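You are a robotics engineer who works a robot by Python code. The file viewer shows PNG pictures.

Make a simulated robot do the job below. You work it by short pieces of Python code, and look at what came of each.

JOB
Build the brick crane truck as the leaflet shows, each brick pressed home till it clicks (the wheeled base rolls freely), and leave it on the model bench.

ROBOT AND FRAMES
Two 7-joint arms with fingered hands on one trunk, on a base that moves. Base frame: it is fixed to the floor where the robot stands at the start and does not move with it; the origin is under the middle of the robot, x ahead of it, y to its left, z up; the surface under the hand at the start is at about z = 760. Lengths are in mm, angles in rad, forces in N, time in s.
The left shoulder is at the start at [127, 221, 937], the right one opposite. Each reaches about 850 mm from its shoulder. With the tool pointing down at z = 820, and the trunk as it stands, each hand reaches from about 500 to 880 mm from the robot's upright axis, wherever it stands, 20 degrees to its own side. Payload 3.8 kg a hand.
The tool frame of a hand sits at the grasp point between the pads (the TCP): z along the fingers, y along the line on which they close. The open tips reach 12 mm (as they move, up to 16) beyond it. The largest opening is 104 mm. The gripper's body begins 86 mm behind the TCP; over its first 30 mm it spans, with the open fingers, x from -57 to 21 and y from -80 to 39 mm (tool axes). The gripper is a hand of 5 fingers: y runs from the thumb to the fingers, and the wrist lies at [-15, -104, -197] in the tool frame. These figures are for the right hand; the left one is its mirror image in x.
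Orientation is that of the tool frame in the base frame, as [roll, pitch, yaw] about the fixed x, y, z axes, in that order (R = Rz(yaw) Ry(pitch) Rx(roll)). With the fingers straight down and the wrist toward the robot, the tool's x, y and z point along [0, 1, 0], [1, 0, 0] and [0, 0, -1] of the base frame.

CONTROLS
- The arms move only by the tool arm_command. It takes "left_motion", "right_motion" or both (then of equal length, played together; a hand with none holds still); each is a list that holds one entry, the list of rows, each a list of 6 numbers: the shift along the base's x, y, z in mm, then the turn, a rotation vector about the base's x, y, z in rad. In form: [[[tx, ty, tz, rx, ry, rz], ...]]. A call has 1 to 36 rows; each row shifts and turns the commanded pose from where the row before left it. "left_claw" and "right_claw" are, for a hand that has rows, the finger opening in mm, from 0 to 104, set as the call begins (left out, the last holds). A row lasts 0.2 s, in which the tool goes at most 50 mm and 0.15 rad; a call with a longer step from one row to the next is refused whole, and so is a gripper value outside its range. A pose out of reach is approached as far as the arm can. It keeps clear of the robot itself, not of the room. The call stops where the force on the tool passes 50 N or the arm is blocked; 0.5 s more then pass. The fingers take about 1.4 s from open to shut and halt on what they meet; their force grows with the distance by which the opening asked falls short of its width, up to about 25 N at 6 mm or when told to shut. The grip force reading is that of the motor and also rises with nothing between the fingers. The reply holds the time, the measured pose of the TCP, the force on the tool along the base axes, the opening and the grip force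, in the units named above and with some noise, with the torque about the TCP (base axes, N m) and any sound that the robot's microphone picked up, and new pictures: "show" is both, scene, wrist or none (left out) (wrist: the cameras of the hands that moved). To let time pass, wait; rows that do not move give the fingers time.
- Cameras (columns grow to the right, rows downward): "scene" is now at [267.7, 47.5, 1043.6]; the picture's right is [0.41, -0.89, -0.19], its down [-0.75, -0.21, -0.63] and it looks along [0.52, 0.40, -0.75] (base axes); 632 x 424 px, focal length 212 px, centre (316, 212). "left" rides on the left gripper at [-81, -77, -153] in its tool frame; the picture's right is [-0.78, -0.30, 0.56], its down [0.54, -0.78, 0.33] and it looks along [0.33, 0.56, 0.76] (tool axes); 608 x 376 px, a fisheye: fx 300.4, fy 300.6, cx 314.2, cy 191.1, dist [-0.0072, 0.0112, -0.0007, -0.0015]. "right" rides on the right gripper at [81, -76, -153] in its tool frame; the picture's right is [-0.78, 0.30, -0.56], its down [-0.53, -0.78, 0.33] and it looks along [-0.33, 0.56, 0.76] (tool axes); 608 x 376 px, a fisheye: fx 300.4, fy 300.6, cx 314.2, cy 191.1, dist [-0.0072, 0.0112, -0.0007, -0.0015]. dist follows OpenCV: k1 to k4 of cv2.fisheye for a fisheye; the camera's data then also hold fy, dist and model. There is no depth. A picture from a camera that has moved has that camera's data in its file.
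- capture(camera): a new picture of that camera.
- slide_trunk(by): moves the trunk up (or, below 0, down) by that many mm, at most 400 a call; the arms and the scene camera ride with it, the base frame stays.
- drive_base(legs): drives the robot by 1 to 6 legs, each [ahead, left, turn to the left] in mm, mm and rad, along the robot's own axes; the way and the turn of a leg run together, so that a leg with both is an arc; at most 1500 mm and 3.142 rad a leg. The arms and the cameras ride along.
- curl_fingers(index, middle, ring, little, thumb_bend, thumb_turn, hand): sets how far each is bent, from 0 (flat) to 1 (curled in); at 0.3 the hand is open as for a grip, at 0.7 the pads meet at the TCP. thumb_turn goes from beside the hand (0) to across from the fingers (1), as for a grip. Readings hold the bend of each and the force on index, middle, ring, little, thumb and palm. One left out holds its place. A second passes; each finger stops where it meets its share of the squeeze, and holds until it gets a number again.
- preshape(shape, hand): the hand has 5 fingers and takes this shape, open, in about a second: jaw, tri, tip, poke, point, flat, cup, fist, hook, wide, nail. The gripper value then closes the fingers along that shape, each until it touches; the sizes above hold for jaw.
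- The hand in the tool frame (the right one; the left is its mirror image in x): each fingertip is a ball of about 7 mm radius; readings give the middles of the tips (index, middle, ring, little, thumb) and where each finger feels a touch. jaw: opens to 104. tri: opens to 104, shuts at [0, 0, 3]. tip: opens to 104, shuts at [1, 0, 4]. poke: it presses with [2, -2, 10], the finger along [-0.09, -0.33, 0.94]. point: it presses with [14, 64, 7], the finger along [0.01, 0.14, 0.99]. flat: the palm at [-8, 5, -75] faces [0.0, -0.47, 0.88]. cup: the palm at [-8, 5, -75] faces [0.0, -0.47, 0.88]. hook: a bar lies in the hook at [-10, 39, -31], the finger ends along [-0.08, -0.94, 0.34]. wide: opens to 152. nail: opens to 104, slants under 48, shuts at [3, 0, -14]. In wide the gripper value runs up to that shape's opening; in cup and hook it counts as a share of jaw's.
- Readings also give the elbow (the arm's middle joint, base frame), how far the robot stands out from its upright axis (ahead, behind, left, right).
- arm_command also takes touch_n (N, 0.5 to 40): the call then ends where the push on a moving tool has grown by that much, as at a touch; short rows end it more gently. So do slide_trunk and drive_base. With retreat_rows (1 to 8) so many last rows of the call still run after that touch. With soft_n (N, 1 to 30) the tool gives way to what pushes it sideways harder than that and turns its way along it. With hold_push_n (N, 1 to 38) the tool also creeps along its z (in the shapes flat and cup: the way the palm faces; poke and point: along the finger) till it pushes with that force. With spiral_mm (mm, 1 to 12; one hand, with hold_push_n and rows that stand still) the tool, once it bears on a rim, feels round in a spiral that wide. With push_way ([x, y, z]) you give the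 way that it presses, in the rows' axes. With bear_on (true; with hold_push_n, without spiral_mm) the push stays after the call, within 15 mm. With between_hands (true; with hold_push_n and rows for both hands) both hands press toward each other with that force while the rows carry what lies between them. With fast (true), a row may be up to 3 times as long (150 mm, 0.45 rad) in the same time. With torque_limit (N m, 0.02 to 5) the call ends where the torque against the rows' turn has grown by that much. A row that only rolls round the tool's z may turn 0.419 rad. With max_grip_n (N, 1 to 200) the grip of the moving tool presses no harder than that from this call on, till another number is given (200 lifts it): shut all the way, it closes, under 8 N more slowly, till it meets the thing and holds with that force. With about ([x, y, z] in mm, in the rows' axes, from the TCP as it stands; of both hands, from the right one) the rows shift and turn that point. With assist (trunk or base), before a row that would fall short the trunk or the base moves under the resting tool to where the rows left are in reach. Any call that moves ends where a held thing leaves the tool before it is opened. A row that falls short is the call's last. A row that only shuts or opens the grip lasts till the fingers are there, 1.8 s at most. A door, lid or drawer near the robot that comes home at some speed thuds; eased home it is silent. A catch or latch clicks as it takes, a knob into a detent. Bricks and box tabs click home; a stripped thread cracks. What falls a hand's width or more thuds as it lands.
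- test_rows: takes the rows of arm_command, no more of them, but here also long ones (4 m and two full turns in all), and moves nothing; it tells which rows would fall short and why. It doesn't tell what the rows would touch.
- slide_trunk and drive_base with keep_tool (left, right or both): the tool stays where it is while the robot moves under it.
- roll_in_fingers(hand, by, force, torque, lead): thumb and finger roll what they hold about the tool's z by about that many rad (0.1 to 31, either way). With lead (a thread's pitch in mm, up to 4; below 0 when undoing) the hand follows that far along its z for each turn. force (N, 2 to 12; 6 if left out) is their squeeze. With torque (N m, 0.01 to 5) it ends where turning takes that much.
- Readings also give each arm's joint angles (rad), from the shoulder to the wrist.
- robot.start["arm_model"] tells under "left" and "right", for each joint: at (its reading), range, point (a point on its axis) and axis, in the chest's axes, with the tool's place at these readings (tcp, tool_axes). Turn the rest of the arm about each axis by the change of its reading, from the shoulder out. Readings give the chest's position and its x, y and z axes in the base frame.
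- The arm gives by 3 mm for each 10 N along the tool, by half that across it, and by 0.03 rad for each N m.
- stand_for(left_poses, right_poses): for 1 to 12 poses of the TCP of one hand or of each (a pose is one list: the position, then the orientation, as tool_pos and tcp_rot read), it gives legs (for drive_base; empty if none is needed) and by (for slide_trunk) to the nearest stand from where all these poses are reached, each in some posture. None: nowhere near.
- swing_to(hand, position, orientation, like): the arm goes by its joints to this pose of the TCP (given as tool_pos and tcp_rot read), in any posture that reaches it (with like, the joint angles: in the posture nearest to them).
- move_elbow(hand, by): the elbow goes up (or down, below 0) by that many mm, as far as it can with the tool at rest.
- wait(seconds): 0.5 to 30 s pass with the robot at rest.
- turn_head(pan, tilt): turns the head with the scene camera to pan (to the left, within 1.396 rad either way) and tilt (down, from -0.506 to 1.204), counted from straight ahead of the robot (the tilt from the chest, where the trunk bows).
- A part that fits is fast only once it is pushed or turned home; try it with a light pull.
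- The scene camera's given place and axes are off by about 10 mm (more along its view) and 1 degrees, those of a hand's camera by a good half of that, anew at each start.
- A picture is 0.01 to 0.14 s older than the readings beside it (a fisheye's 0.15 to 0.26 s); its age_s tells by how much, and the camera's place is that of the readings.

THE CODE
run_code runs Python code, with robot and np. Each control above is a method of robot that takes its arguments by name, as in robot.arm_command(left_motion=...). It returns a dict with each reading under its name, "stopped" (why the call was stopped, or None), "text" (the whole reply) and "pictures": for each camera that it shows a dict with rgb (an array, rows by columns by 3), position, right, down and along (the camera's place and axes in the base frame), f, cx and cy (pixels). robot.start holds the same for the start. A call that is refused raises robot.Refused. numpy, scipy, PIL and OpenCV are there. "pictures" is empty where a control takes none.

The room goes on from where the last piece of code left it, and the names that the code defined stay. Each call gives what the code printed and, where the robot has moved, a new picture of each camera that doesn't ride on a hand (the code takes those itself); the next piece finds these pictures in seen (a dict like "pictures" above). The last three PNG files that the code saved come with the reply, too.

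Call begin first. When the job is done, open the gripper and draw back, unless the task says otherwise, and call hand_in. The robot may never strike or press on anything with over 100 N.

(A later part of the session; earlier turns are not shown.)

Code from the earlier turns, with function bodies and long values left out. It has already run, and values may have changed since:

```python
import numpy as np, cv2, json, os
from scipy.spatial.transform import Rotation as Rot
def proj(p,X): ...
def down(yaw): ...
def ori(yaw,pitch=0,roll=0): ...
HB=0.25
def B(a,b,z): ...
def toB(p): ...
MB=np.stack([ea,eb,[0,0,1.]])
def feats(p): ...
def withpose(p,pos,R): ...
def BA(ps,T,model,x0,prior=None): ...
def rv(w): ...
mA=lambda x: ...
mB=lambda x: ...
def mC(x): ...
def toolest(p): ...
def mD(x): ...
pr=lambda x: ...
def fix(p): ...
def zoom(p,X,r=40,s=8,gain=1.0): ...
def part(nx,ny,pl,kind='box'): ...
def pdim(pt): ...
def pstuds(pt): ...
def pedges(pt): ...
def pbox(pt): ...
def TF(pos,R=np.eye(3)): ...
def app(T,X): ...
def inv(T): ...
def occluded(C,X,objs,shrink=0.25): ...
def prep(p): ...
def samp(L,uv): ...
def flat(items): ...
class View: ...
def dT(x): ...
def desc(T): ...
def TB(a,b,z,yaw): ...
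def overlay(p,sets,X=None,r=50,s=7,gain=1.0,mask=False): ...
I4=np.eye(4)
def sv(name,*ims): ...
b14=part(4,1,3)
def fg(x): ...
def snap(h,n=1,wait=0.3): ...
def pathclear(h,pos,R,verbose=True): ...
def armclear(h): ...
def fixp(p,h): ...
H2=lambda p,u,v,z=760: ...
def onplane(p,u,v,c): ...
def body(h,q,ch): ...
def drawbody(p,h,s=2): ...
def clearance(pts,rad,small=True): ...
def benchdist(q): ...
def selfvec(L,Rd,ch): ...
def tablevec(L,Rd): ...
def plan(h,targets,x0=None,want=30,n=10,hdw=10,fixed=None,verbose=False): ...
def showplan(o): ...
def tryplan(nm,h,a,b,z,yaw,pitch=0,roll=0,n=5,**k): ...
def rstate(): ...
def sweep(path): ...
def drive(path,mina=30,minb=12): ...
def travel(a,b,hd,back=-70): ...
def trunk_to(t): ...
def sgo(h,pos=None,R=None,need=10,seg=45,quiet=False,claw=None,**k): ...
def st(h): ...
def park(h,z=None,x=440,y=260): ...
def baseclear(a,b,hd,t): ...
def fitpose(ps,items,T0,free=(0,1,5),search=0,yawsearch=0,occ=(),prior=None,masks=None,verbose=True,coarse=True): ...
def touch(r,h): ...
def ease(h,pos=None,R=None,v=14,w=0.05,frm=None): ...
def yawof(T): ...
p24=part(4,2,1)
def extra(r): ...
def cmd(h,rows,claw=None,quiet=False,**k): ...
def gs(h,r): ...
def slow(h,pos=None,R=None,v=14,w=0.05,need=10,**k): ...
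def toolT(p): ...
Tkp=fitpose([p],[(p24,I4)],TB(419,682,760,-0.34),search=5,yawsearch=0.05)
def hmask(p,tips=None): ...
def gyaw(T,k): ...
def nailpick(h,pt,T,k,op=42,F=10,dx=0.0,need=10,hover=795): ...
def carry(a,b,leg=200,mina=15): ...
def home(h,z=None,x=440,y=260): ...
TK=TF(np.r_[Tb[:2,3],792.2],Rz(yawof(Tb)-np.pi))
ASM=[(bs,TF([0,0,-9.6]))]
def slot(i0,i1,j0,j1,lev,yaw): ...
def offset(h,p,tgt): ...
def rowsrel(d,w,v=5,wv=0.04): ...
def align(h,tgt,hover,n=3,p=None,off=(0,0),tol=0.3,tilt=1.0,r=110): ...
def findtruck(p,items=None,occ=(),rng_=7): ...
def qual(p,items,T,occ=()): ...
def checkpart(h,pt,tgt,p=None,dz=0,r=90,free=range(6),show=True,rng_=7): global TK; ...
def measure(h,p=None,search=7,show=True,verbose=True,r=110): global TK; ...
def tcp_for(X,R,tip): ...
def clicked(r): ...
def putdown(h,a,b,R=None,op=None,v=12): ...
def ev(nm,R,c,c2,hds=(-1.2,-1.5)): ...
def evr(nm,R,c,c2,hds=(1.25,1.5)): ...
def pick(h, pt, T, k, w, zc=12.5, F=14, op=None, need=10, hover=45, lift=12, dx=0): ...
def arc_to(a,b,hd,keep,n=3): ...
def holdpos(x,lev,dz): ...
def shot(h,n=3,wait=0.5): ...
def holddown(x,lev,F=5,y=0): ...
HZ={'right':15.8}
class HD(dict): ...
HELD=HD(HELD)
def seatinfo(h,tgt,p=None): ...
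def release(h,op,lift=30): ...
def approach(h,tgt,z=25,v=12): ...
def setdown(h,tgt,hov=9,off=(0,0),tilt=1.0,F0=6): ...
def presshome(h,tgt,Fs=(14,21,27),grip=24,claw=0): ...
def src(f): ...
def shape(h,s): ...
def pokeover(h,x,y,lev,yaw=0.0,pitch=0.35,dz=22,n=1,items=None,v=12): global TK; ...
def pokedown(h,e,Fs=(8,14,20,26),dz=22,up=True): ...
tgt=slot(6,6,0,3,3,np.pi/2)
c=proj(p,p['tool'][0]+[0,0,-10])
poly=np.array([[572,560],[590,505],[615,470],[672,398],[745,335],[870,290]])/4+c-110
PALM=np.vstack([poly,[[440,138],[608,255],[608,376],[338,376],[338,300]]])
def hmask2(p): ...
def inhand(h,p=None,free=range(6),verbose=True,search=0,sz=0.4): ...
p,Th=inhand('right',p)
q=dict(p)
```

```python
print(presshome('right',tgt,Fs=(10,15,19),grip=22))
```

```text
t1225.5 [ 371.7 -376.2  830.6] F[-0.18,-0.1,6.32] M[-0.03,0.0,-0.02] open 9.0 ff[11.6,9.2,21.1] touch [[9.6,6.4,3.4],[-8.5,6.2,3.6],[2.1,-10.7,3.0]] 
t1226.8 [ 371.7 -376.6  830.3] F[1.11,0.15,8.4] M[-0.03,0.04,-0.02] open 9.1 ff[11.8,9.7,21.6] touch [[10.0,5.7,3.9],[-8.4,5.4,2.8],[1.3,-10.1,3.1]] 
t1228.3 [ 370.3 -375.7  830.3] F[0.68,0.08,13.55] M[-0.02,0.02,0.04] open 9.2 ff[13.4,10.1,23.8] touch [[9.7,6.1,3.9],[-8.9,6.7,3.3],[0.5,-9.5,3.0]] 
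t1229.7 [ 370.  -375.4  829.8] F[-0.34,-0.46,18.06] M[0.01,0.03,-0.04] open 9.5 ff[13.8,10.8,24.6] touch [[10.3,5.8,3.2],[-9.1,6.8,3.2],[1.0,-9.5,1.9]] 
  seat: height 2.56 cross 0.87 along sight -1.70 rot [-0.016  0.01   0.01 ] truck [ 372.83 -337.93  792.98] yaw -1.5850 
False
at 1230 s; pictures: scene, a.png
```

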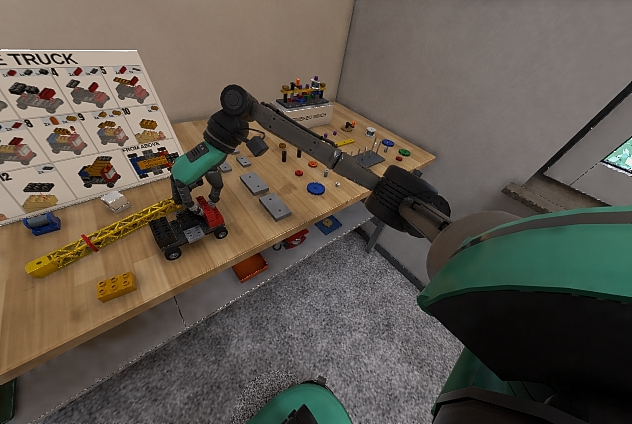

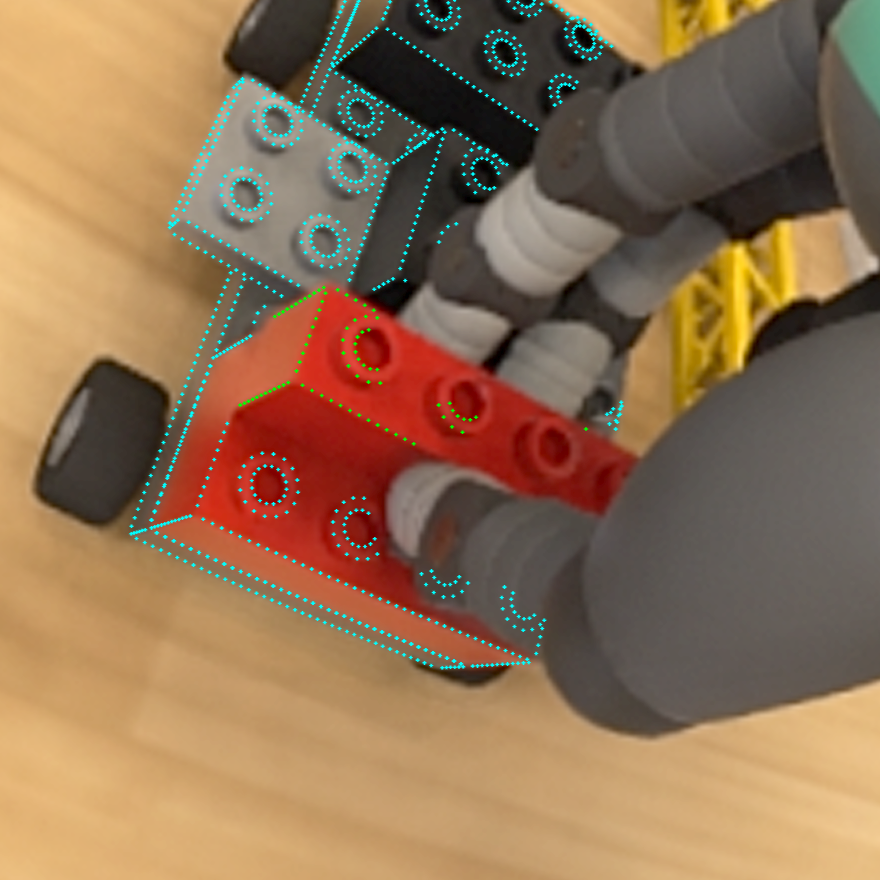

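```python
cmd('right',[[0]*6]*4,hold_push_n=3,push_way=[0,0,-1],claw=0,max_grip_n=14)
p=measure('right',show=False)
def seatvec(h,tgt,p):
    d,w,Th=offset(h,p,tgt); s=Th[:3,3]+[0,0,15]-p['position']; s/=np.linalg.norm(s)
    print('  d (to target) bench',toB(d).round(2),'sight',toB(s).round(2),'rot',(MB@w).round(3))
    for hgt in (0,3.6,4.4):
        t=(d[2]+hgt)/s[2]; e=d-t*s; print(f'   if proud {hgt}: lateral needed',toB(e)[:2].round(2),'depth err',round(t,2))
    return d,s
d,s=seatvec('right',tgt,p); Th=toolT(p)@HELD['right'][1]
X=app(TK,[40,-32,21]); sv('a.png',zoom(p,X,35,12,1.4),overlay(p,[(ASM,TK),([(b14,I4)],Th)],X=X,r=35,s=12,gain=1.4))
```

```text
t1231.3 [ 370.5 -377.6  831.8] F[-1.64,-0.52,7.81] M[-0.02,0.03,-0.01] open 11.1 ff[7.9,6.3,14.3] touch [[7.9,6.3,3.8],[-9.0,6.5,3.1],[-0.1,-8.6,3.3]] 
in hand [-1.61 -0.87 16.99] change [-0.29  0.37 -0.03] [-0.003  0.004 -0.005] q 1.49 | world [ 372.21 -377.95  814.83] yaw 3.1129 tilt -0.013,0.008
truck [ 372.56 -338.79  793.27] yaw -1.5858 tilt 0.000,0.000 q 1.42
  d (to target) bench [-0.25 -0.84 -2.36] sight [ 0.47  0.37 -0.8 ] rot [-0.013  0.009  0.014]
   if proud 0: lateral needed [-1.64 -1.94] depth err 2.95
   if proud 3.6: lateral needed [ 0.48 -0.26] depth err -1.55
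   if proud 4.4: lateral needed [0.95 0.12] depth err -2.55
at 1232 s; pictures: scene, a.png
```

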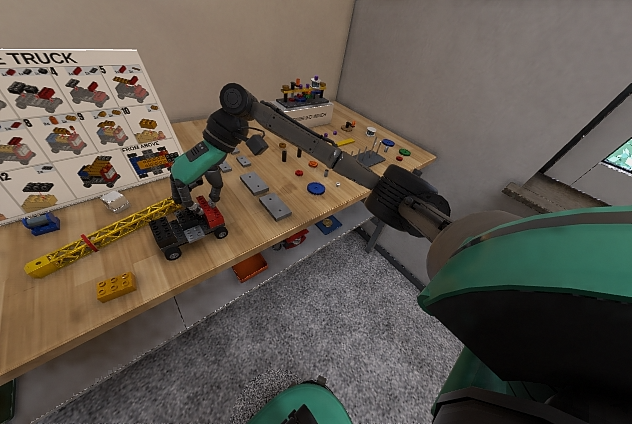

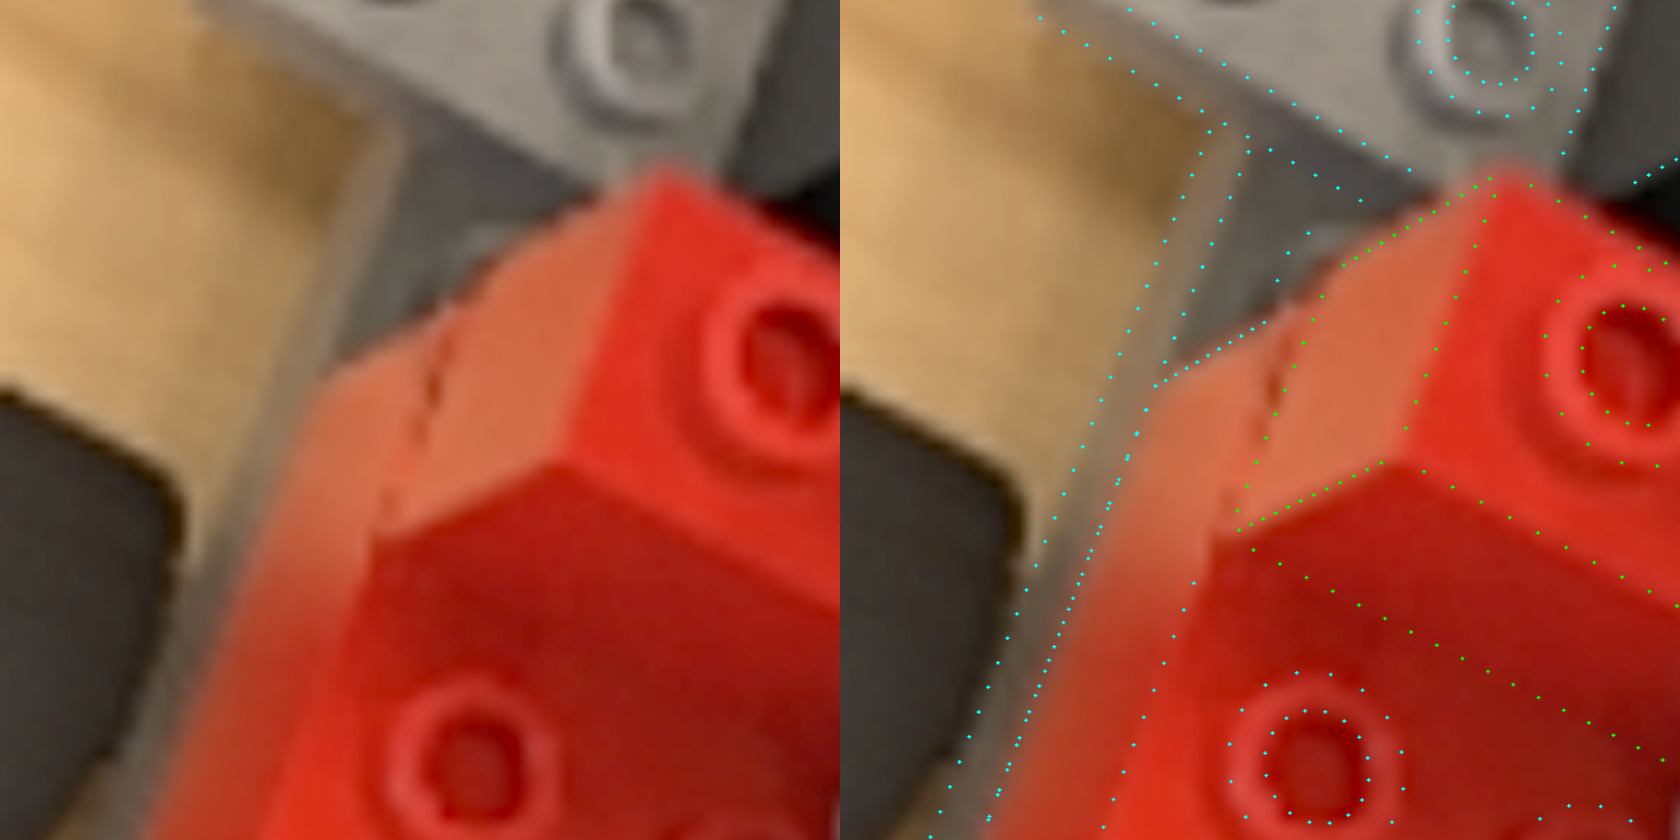

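```python
d,w,Th=offset('right',p,tgt); arm=p['tool'][0]-Th[:3,3]; dd=B(0.7,-0.3,0)+rv(w)@arm-arm; dd[2]=0
cmd('right',[list(np.r_[dd,w]/3)]*3+[[0]*6]*3,hold_push_n=2.5,push_way=[0,0,-1])
p=measure('right',show=False,verbose=False); seatvec('right',tgt,p)
r=cmd('right',[[0]*6]*6,hold_push_n=10,push_way=[0,0,-1],claw=0,max_grip_n=20)
p=measure('right',verbose=False); seatvec('right',tgt,p)
```

```text
t1233.1 [ 371.7 -376.7  829.2] F[-0.92,-0.31,2.88] M[-0.02,0.03,-0.02] open 11.7 ff[7.4,6.1,13.8] touch [[7.9,5.3,3.2],[-9.1,6.3,2.7],[-0.2,-9.1,3.3]] 
  d (to target) bench [-0.99 -1.09 -0.94] sight [ 0.45  0.37 -0.81] rot [ 0.015 -0.006 -0.002]
   if proud 0: lateral needed [-1.52 -1.51] depth err 1.16
   if proud 3.6: lateral needed [0.49 0.12] depth err -3.27
   if proud 4.4: lateral needed [0.93 0.49] depth err -4.26
t1235.0 [ 371.5 -376.7  829.2] F[-0.92,-0.12,8.23] M[-0.05,0.04,-0.02] open 10.5 ff[11.0,9.4,20.8] touch [[9.6,6.2,3.8],[-9.6,6.9,2.7],[-0.3,-8.6,2.4]] 
  d (to target) bench [-1.49 -1.69 -0.33] sight [ 0.46  0.37 -0.81] rot [0.009 0.01  0.007]
   if proud 0: lateral needed [-1.68 -1.84] depth err 0.41
   if proud 3.6: lateral needed [ 0.35 -0.18] depth err -4.04
   if proud 4.4: lateral needed [0.8  0.19] depth err -5.03
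at 1236 s; pictures: scene, a.png
```

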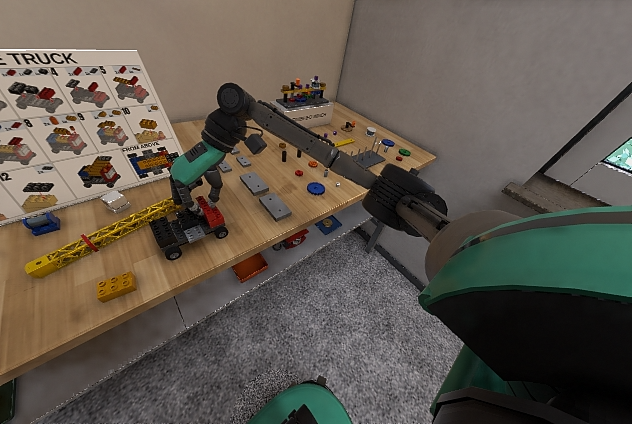

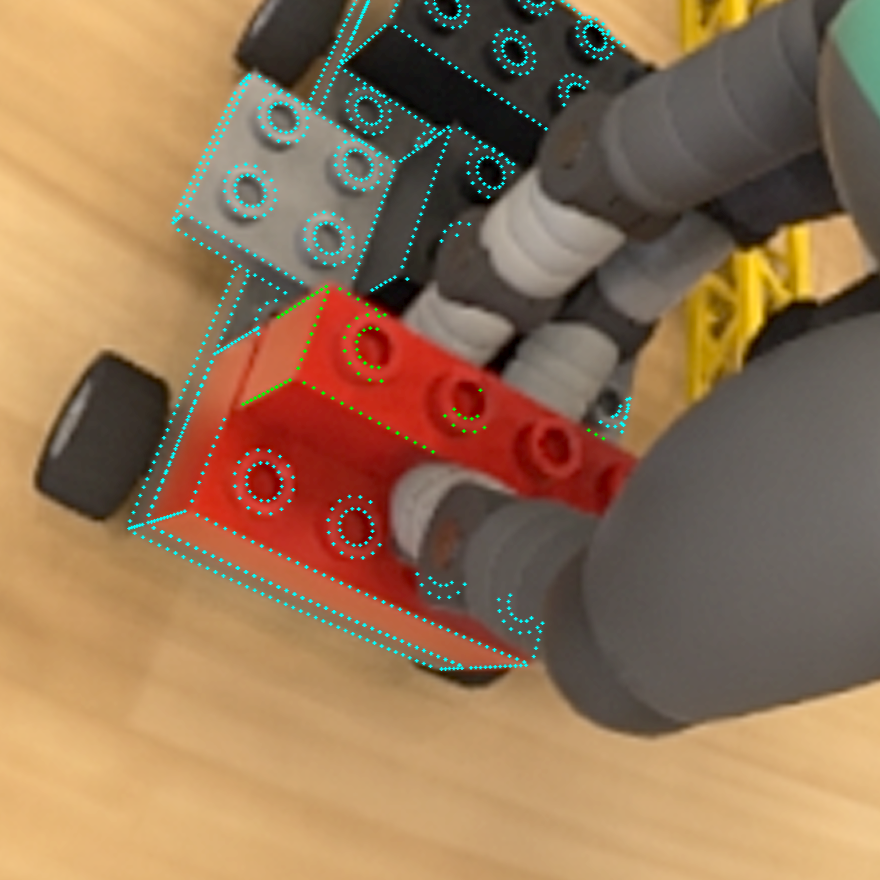

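```python
r=cmd('right',[[0]*6]*6,hold_push_n=16,push_way=[0,0,-1],spiral_mm=2,claw=0,max_grip_n=22)
print(r['text'][:600])
p=measure('right'); seatvec('right',tgt,p)
```

```text
['the right tool went since the first touch: [0.3, 1.2, 0.0]']
t1252.1 [ 371.8 -376.1  829.9] F[-0.14,-0.09,4.67] M[-0.05,-0.01,-0.02] open 9.5 ff[12.0,10.0,22.0] touch [[9.6,5.8,4.5],[-9.0,6.0,3.4],[1.4,-10.4,2.2]] 
clock: 1252.1
left_tool_pos: [149.6, 106.5, 1131.6]
left_tcp_rot: [-3.141, -0.004, 1.424]
left_wrist_force: [0.0, 0.4, 0.4]
left_mean force: [-0.01, 0.02, -0.02]
left_moment: [0.01, 0.02, -0.01]
left_opening: 0.2
left_grip_force: 0.0
left_shape: poke
left_bend: [0.71, 0.93, 0.95, 0.96, 1.0, 1.0]
left_finger forces: [0.0, 0.1, 0.1, 0.0, 0.1, 0.1]
left_fingertips: [[-3.6, 0.3, 2.8], [9.4, -3.7, -47.5], [24.7, -7.3, -55.1], [36.7, -9.1, -61.0], [-5.9, -3.2, -41.7]]
left_joint angles: [0.831, 1.63, 0.33, 2.147, 1.983, -1.663, 0.321]
left_elbow: [-164.4, 247.8, 1104.4]
right_tool_pos: [453.3, -272.
in hand [-0.75 -0.72 16.98] change [ 1.34  0.38 -0.01] [-0.019 -0.006  0.026] q 1.47 | world [ 372.64 -376.39  812.83] yaw -3.1369 tilt -0.009,0.003
truck [ 371.15 -338.07  793.22] yaw -1.5651 tilt 0.000,0.000 q 1.43
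  d (to target) bench [-1.26 -1.68 -0.41] sight [ 0.45  0.37 -0.81] rot [-0.009  0.003  0.001]
   if proud 0: lateral needed [-1.49 -1.87] depth err 0.51
   if proud 3.6: lateral needed [ 0.5  -0.22] depth err -3.92
   if proud 4.4: lateral needed [0.95 0.15] depth err -4.91
at 1253 s; pictures: scene, a.png
```

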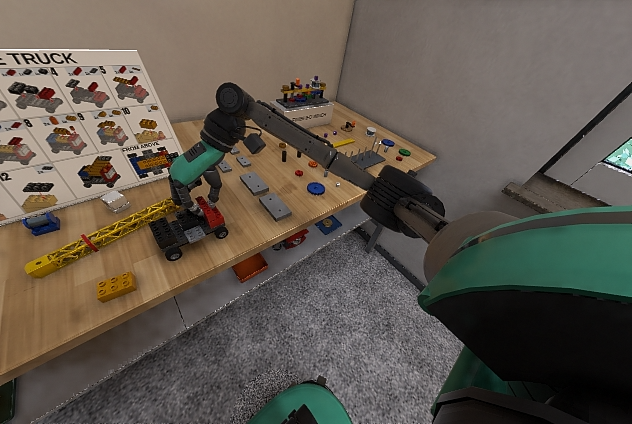

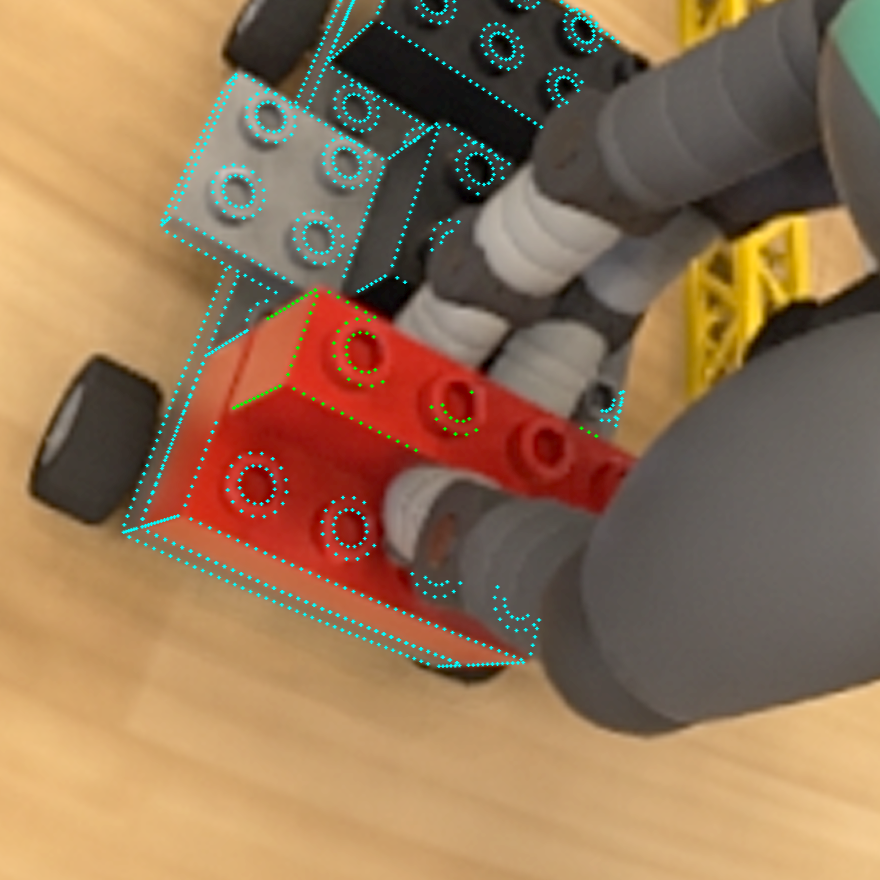

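```python
print(presshome('right',tgt,Fs=(18,23,28),grip=25)); p=measure('right',show=False); seatvec('right',tgt,p)
```

```text
t1253.5 [ 371.6 -376.   829.9] F[-3.86,-1.15,5.84] M[-0.02,0.04,0.09] open 9.6 ff[12.6,11.2,24.0] touch [[8.1,6.2,3.6],[-9.3,6.1,3.6],[0.9,-10.3,2.9]] 
t1255.0 [ 371.8 -375.4  825.9] F[-3.0,-0.91,14.2] M[-0.2,0.07,0.06] open 9.7 ff[12.7,12.6,33.2] touch [[7.6,5.6,4.8],[-9.1,6.6,3.2],[2.2,-10.9,4.7]] 
t1256.3 [ 371.8 -374.5  826.9] F[-3.56,-1.33,22.04] M[-0.24,0.09,0.03] open 9.7 ff[13.3,12.9,38.0] touch [[8.3,5.6,4.2],[-8.8,7.4,3.3],[1.5,-12.0,5.7]] 
t1257.8 [ 371.8 -374.9  826.8] F[-2.8,-0.69,26.53] M[-0.38,0.04,0.06] open 9.7 ff[13.9,13.1,43.5] touch [[8.5,6.5,3.9],[-9.2,7.4,2.7],[1.7,-12.3,6.4]] 
  seat: height 1.10 cross 0.44 along sight -4.01 rot [-0.005 -0.001  0.011] truck [ 372.89 -336.37  792.9 ] yaw -1.5946 
False
in hand [-1.41 -0.12 16.96] change [0.08 0.4  0.01] [ 0.019 -0.003  0.003] q 1.48 | world [ 373.4  -374.92  809.92] yaw 3.1088 tilt 0.014,-0.004
truck [ 372.97 -336.37  792.84] yaw -1.5966 tilt 0.000,0.000 q 1.42
  d (to target) bench [-1.46 -1.44  2.12] sight [ 0.46  0.37 -0.81] rot [ 0.014 -0.005  0.007]
   if proud 0: lateral needed [-0.26 -0.46] depth err -2.63
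   if proud 3.6: lateral needed [1.79 1.21] depth err -7.1
   if proud 4.4: lateral needed [2.24 1.58] depth err -8.09
at 1259 s; pictures: scene, a.png
```

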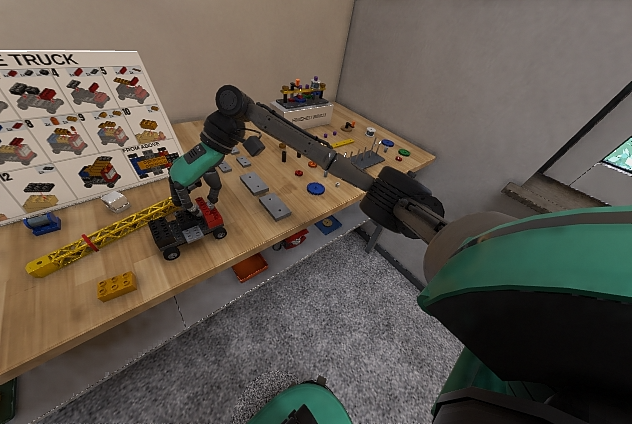

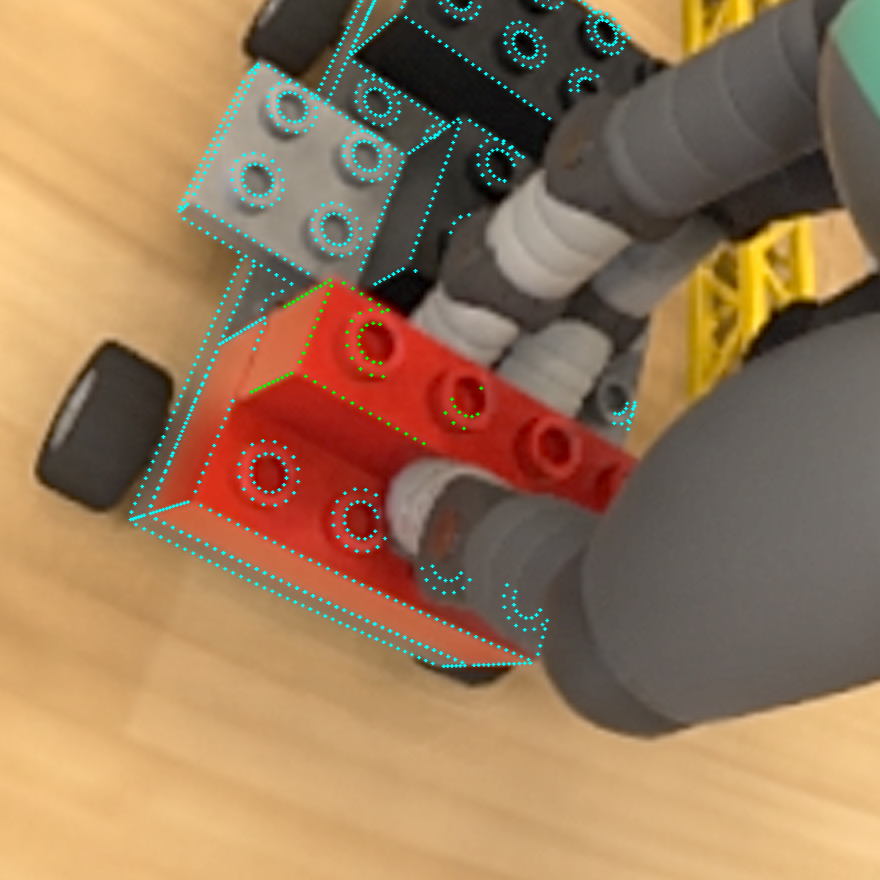

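```python
release('right',24,lift=40)
shape('right','poke')
slow('right',None,ori(HB+0.3,0.2),w=0.07)
e=pokeover('right',40,0,6,items=ASM+[(b14,tgt@TF([0,0,1]))],n=1)
p,T=checkpart('right',b14,tgt,dz=1)
```

```text
tip err [ 1.1  2.1 -1. ] [ 374.8  -332.97  792.85] yaw -1.5978  1.38
height only 0.58 q 1.31 | free [ 0.5  -0.81  0.26] [-0.055  0.002  0.005] q 1.46 | truck [ 374.78 -332.99  793.02] yaw -1.5982  q 1.49
at 1274 s; pictures: scene, a.png
```

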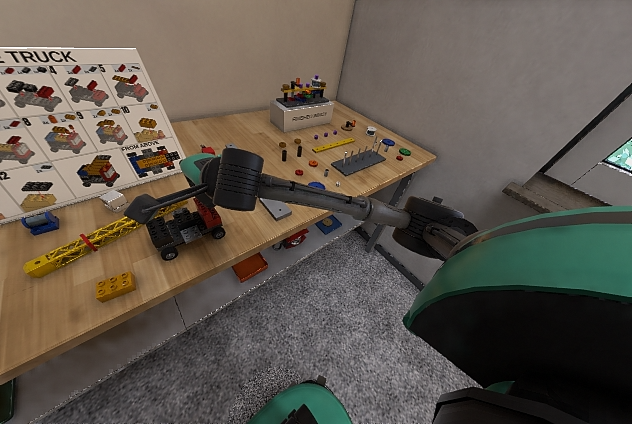

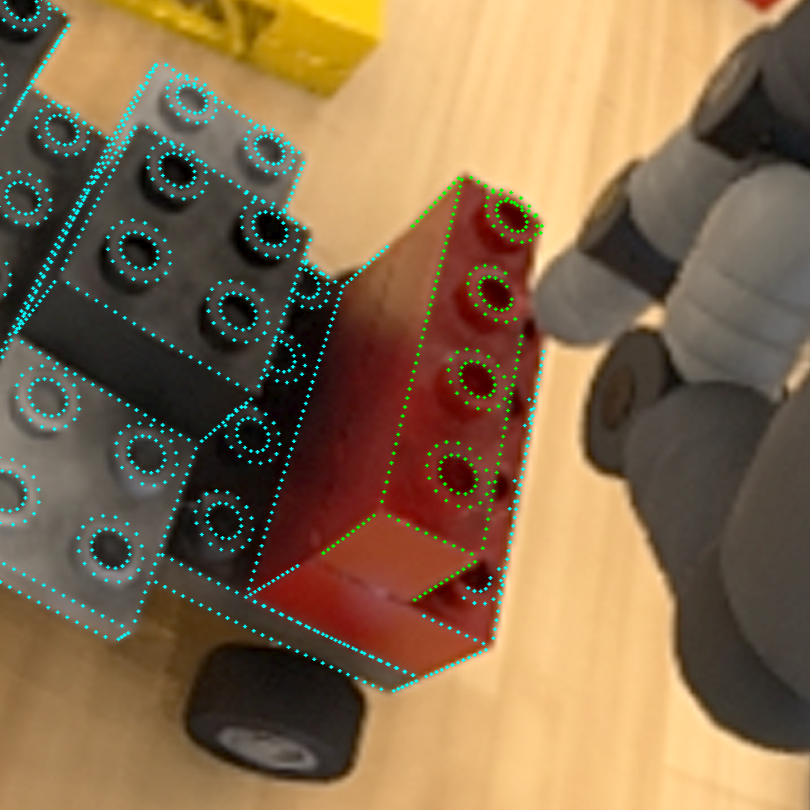

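```python
print(pokedown('right',e,Fs=(8,13,18,24)))
p,T=checkpart('right',b14,tgt)
```

```text
t1277.6 [ 370.3 -375.6  845. ] F[-0.1,0.1,1.6] M[0.0,0.0,0.0] open 0.0 ff[1.4,0.0,0.0] touch [[4.7,3.8,10.9],-,-] TOUCHSTOP
t1279.1 [ 369.8 -375.6  844.7] F[0.33,0.08,6.47] M[0.04,-0.06,0.01] open 0.0 ff[8.4,0.0,0.1] touch [[5.7,5.4,11.7],-,-] 
    tip in truck [40.1 -1.5 49.5]
['heard: click']
t1280.5 [ 370.6 -374.9  843.7] F[0.02,-0.08,11.55] M[0.1,-0.06,-0.03] open 0.0 ff[13.3,0.0,0.0] touch [[5.3,5.3,11.4],-,-] 
    tip in truck [39.5 -0.7 48.5]
True
height only 0.11 q 1.61 | free [-0.18 -0.06  0.28] [-0.005  0.001  0.   ] q 1.61 | truck [ 374.26 -331.59  792.15] yaw -1.5976  q 1.43
at 1284 s; pictures: scene, a.png
```

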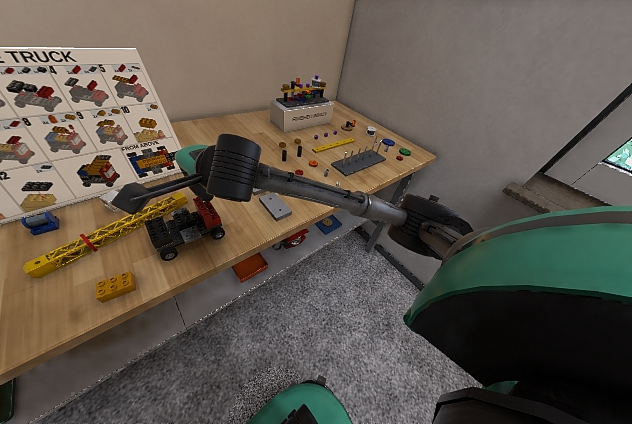

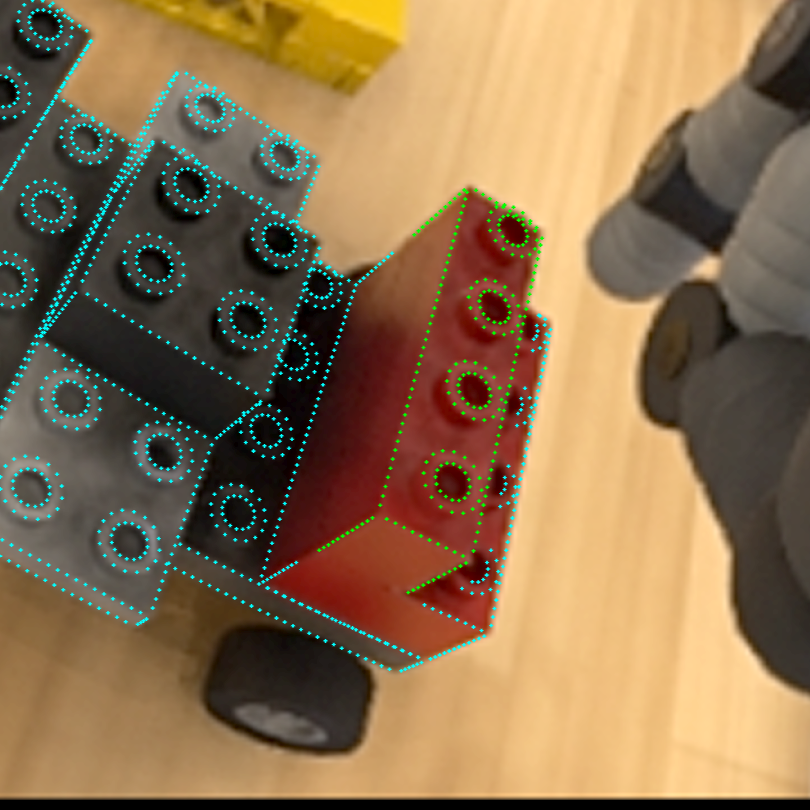

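```python
ASM.append((b14,tgt))
slow('right',B(350,-370,900),ori(HB+0.3,0.1),v=14); st('right'); st('left')
print(desc(Tkp))
for h,k in (('right',1),('left',-1)):
    R=down(gyaw(Tkp,k))
    o=plan(h,[(np.r_[Tkp[:2,3],757],R)],fixed={2:0.0,3:153},n=5)
    print(h); [showplan(x) for x in o[:3]]
```

```text
right [ 349.85 -370.37  900.  ] yaw 0.3015 tilt 0.007,-0.099 clear (231, 32) F [0.4, -0.3, 0.0] open 0.0 grip 0.0 q [ 1.07  0.84 -0.68  2.15  0.84 -1.46  0.63]
left [ 172.66   66.66 1129.4 ] yaw -0.3968 tilt 0.004,-0.002 clear (345, 33) F [-0.7, 0.1, -0.6] open 0.2 grip 0.1 q [ 0.83  1.64  0.33  2.14  1.99 -1.66  0.32]
[419.06 682.34 760.  ] yaw -0.3465 tilt 0.000,0.000
right
  cost 0 err 0.0 clear [(29, 24)] base 69 stand [ 20.73 446.     0.   153.  ] q [ 1.28 -0.   -1.41  1.59  0.84 -1.1   0.32]
  cost 0 err 0.0 clear [(29, 24)] base 49 stand [ 11.13 942.69  -0.   153.  ] q [ 0.54  1.54 -0.64  2.11  1.88 -0.82 -0.9 ]
  cost 0 err 0.0 clear [(29, 24)] base 127 stand [ -66.74 1022.57   -0.    153.  ] q [ 0.96  1.36 -0.93  1.67  1.99 -1.07 -1.16]
left
  cost 0 err 0.0 clear [(30, 27)] base 158 stand [-98.04 827.57  -0.   153.  ] q [ 1.37 -0.   -1.2   1.01  1.56 -1.29 -1.07]
  cost 46605 err 33.0 clear [(46, 33)] base 9 stand [ 88.62  -2.33  -0.   153.  ] q [ 1.78  1.31 -2.45  0.45  2.6  -1.79  2.88]
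  cost 52747 err 65.6 clear [(110, 32)] base -44 stand [ 151.99 1111.56   -0.    153.  ] q [ 1.25 -0.28 -1.57  1.38  1.16 -0.72 -0.3 ]
at 1287 s; pictures: scene
```

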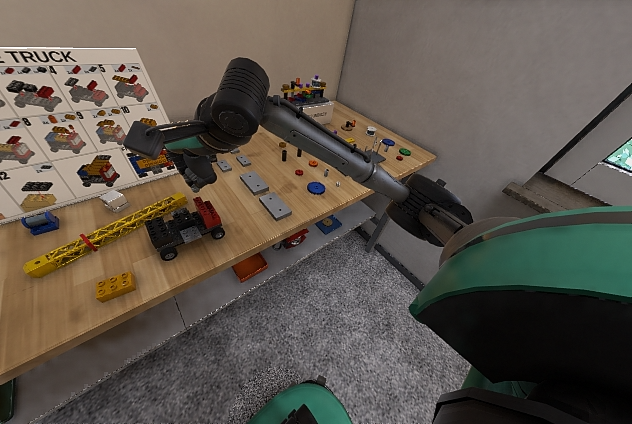

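```python
slow('right',B(345,-370,890),down(HB+1.22),v=14,w=0.08); shape('right','nail'); cmd('right',[[0]*6]*3,claw=42,quiet=True)
carry(-190,819,leg=600); st('right')
slow('right',B(360,690,830),v=14)
carry(-135,819); st('right')
p=shot('right'); Tkp=fitpose([p],[(p24,I4)],Tkp,search=6,yawsearch=0.05); sv('a.png',overlay(p,[([(p24,I4)],Tkp)],r=140,s=3,gain=1.3))
```

```text
stand [-196.17  819.82   -0.    152.  ]
right [339.08 683.25 890.5 ] yaw 1.2212 tilt -0.005,-0.002 clear (130, 23) F [-0.3, -0.5, 0.9] open 42.9 grip 0.1 q [ 1.17  0.78 -0.67  1.8   1.48 -1.45 -0.45]
stand [-133.36  818.03   -0.    152.  ]
right [419.83 690.7  829.3 ] yaw 1.2192 tilt -0.006,-0.005 clear (61, 25) F [-0.2, 0.5, 0.3] open 42.9 grip 0.1 q [ 1.09  0.74 -0.72  1.7   1.41 -1.35 -0.55]
fit [420.7  683.42 760.  ] yaw -0.3458 tilt 0.000,0.000 q [1.62] n [428]
at 1305 s; pictures: scene, a.png
```

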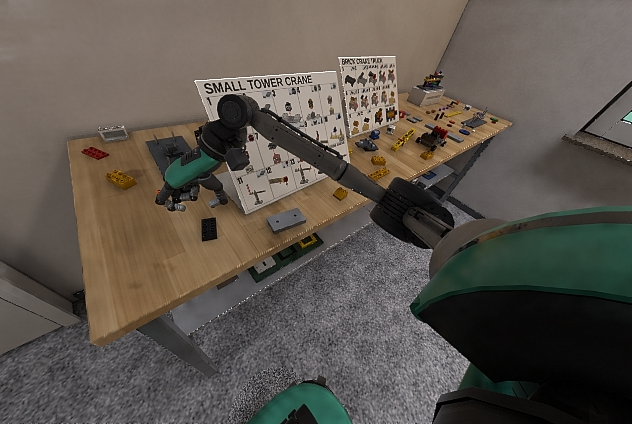

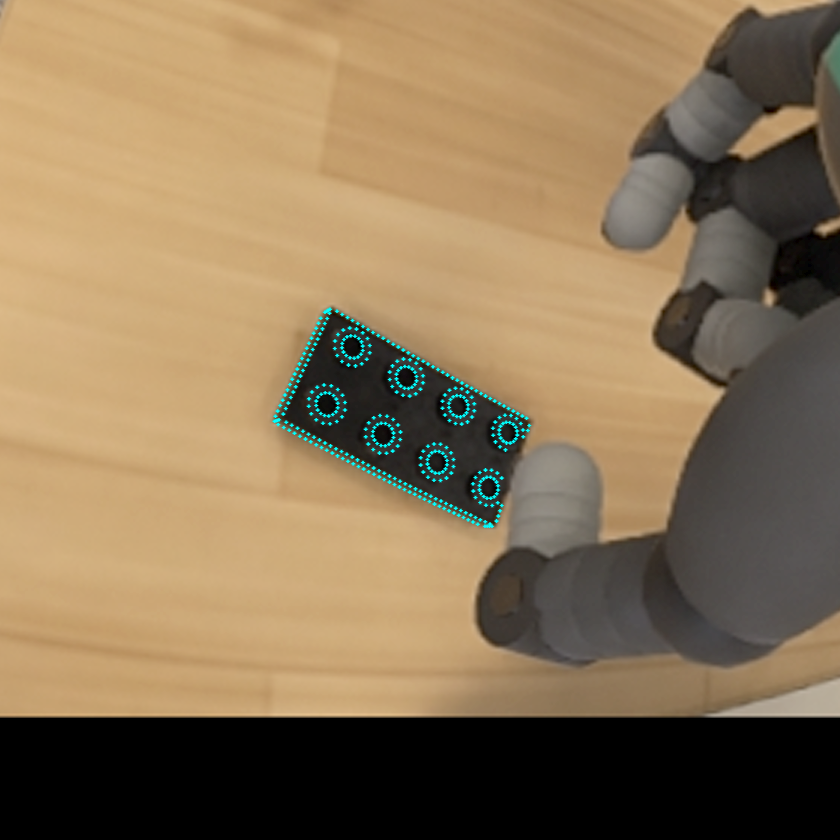

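```python
HZ.pop('right',None)
Th=nailpick('right',p24,Tkp,1,dx=-1.5); st('right')
```

```text
fit [419.37 684.12 760.  ] yaw -0.3516 tilt 0.000,0.000 q [1.64] n [381]
fit [420.34 682.89 760.  ] yaw -0.3533 tilt 0.000,0.000 q [1.35] n [308]
offset [-1.74  0.19  3.52]
t1311.9 [419.3 683.1 753.1] F[0.26,0.17,1.07] M[0.04,-0.01,-0.02] open 43.1 ff[2.7,0.1,0.3] touch [[5.0,24.7,-6.8],-,-] 
t1314.0 [418.9 682.8 752.9] F[-0.13,-0.23,3.29] M[-0.03,0.04,0.0] open 27.2 ff[11.1,0.0,11.6] touch [[-0.8,15.7,-10.0],-,[0.2,-16.7,-9.6]] 
t1315.6 [418.3 683.8 760.2] F[0.03,-0.37,0.04] M[0.02,0.03,0.02] open 26.9 ff[9.2,0.1,9.4] touch [[-0.5,15.2,-9.5],-,[-0.6,-17.4,-9.6]] 
in hand [-1.52 -0.64 -6.49] change [ 0.02 -0.64 -0.01] [ 0.012 -0.056  0.006] q 1.42 | world [419.7  682.18 766.63] yaw -0.3481 tilt 0.012,-0.056
right [418.27 683.77 760.1 ] yaw 1.2232 tilt -0.002,-0.003 clear (33, 24) F [-0.6, 1.0, 0.2] open 26.9 grip 10.2 q [ 0.97  0.74 -0.74  1.66  1.37 -1.24 -0.65]
at 1316 s; pictures: scene, a.png
```

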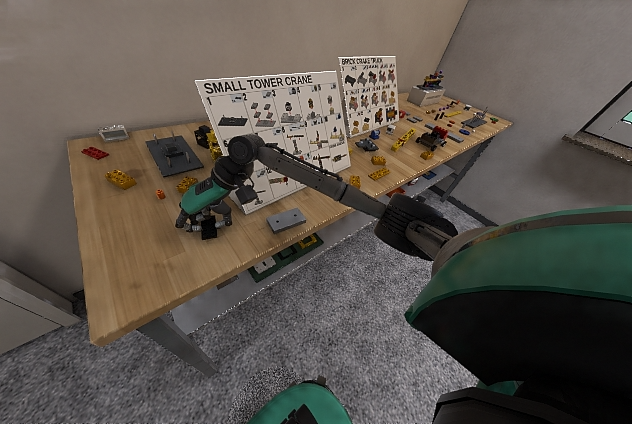

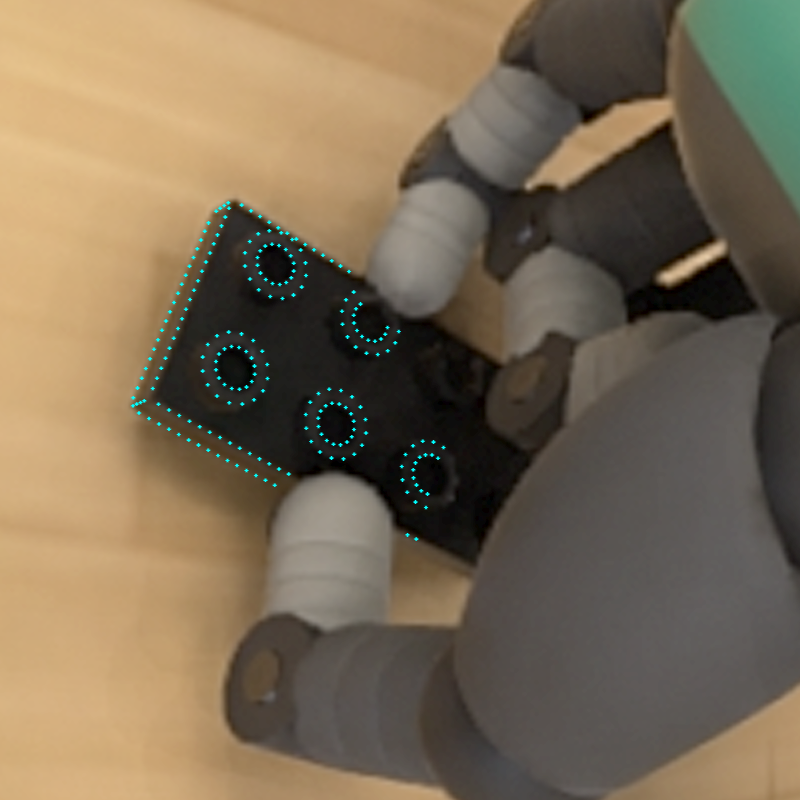

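```python
slow('right',B(410,684,800),v=8)
carry(-190,819); p,T=inhand('right')
print(sweep([(-190,-70,0)]))
carry(-190,-70,leg=450); p,T=inhand('right'); st('right')
```

```text
stand [-188.86  817.75   -0.    152.  ]
in hand [-1.52 -0.63 -6.47] change [ 0.01  0.01 -0.03] [-0.026 -0.022  0.053] q 1.53 | world [355.56 683.71 805.85] yaw -0.2947 tilt -0.021,-0.075
(249, 42)
stand [-194.73  -71.86   -0.01  152.  ]
in hand [-1.08 -0.47 -6.49] change [-0.43  0.18  0.05] [ 0.005 -0.002 -0.03 ] q 1.36 | world [ 349.83 -213.12  806.56] yaw -0.3319 tilt -0.013,-0.077
right [ 348.94 -212.64  800.4 ] yaw 1.2172 tilt 0.000,-0.001 clear (204, 33) F [0.6, 1.5, 1.0] open 26.0 grip 9.6 q [ 1.02  0.76 -0.72  1.72  1.4  -1.31 -0.58]
at 1327 s; pictures: scene
```

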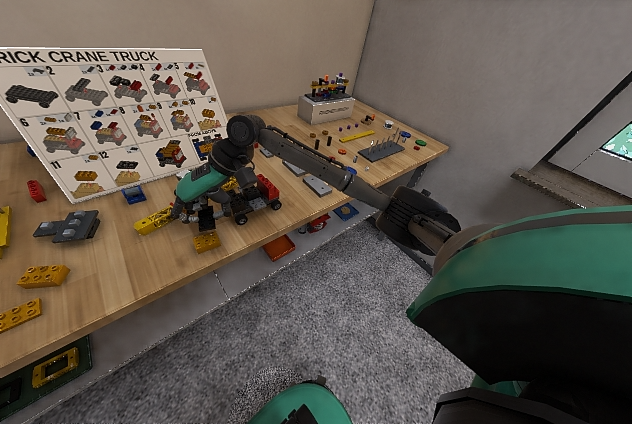

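```python
tgt=slot(0,1,0,3,3,np.pi/2)
slow('right',B(355,-205,835),v=8); carry(-190,-135)
approach('right',tgt); st('right')
p=measure('right',search=14)
p,d,w=align('right',tgt,10,n=2,p=p,tol=0.5)
```

```text
stand [-184.79 -135.6    -0.    152.  ]
right [ 376.16 -282.65  840.8 ] yaw 1.5204 tilt 0.004,-0.004 clear (191, 25) F [0.7, -0.4, -0.6] open 26.0 grip 10.0 q [ 1.2   0.64 -0.71  1.46  1.55 -1.55 -0.93]
in hand [-1.55 -1.04 -6.48] change [ 0.46 -0.58 -0.05] [ 0.036 -0.063 -0.021] q 1.45 | world [ 377.76 -283.66  847.08] yaw -0.0498 tilt 0.029,-0.136
truck [ 374.3  -332.23  792.26] yaw -1.6007 tilt 0.000,0.000 q 1.16
  err [ -2.02  -0.6  -25.62] [-0.024  0.137  0.018] truck [ 374.3  -332.23  792.26] yaw -1.6007 ti inhand [-1.55 -1.04 -6.48]
  err [ 0.05  0.38 -0.08] [ 0.001 -0.005 -0.   ] truck [ 374.65 -332.71  792.27] yaw -1.5974 ti inhand [-1.32 -1.15 -6.48]
at 1337 s; pictures: scene, a.png
```

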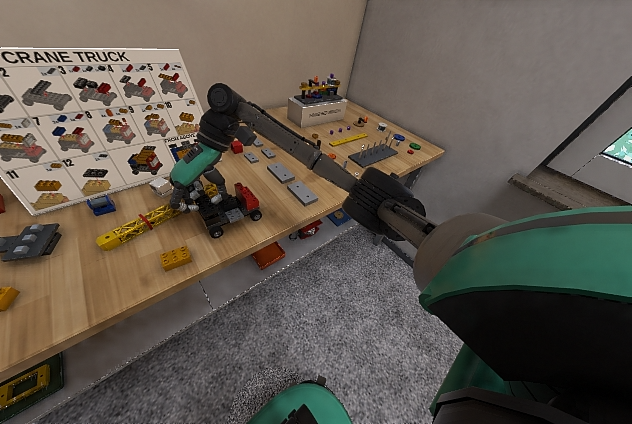

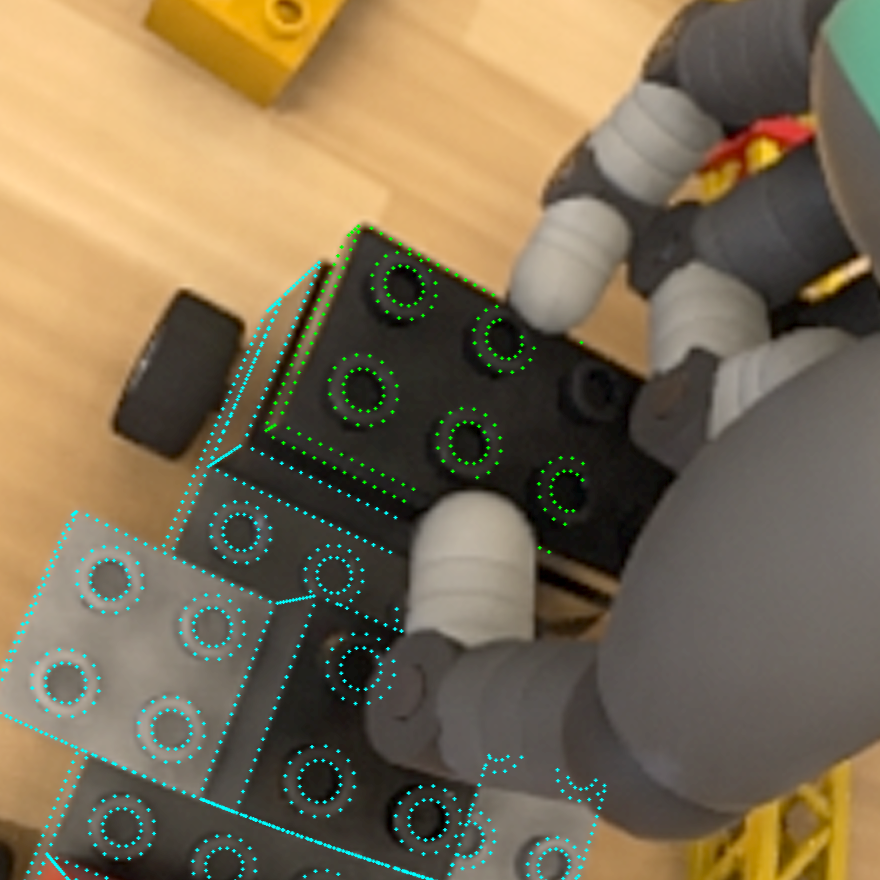

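```python
p,d,w=align('right',tgt,6.5,n=1,p=p)
r=cmd('right',[[d[0],d[1],-0.4,0,0,w[2]]]+[[0,0,-0.6,0,0,0]]*9,touch_n=1.5)
r=cmd('right',[[0]*6]*4,hold_push_n=2.5,push_way=[0,0,-1])
p=measure('right'); seatvec('right',tgt,p)
```

```text
err [ 0.05  0.38 -3.58] [ 0.001 -0.005 -0.   ] truck [ 374.65 -332.71  792.27] yaw -1.5974 ti inhand [-1.32 -1.15 -6.48]
  err [-0.19 -0.26  0.14] [ 0.01   0.017 -0.02 ] truck [ 373.35 -332.65  792.59] yaw -1.5948 ti inhand [-2.01 -1.03 -6.48]
t1340.5 [ 371.7 -283.4  808.4] F[-0.5,0.5,1.0] M[-0.01,-0.02,-0.02] open 26.0 ff[10.1,0.1,10.9] touch [[-0.5,14.6,-8.9],-,[-0.9,-17.9,-9.4]] TOUCHSTOP
t1341.4 [ 371.7 -283.4  808.3] F[-0.49,-0.04,1.86] M[-0.01,-0.01,0.01] open 26.1 ff[10.8,0.0,12.1] touch [[-1.5,14.8,-8.4],-,[-1.5,-18.3,-9.1]] 
in hand [-2.16 -0.56 -6.48] change [ 0.17  0.47 -0.03] [-0.01   0.008 -0.006] q 1.36 | world [ 375.13 -283.79  814.72] yaw -0.0268 tilt -0.024,-0.018
truck [ 373.67 -331.93  792.19] yaw -1.5907 tilt 0.000,0.000 q 1.23
  d (to target) bench [-0.5  -0.15 -3.33] sight [ 0.41  0.37 -0.83] rot [0.025 0.017 0.007]
   if proud 0: lateral needed [-2.13 -1.64] depth err 4.0
   if proud 3.6: lateral needed [-0.37 -0.03] depth err -0.32
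   if proud 4.4: lateral needed [0.02 0.32] depth err -1.28
at 1342 s; pictures: scene, a.png
```

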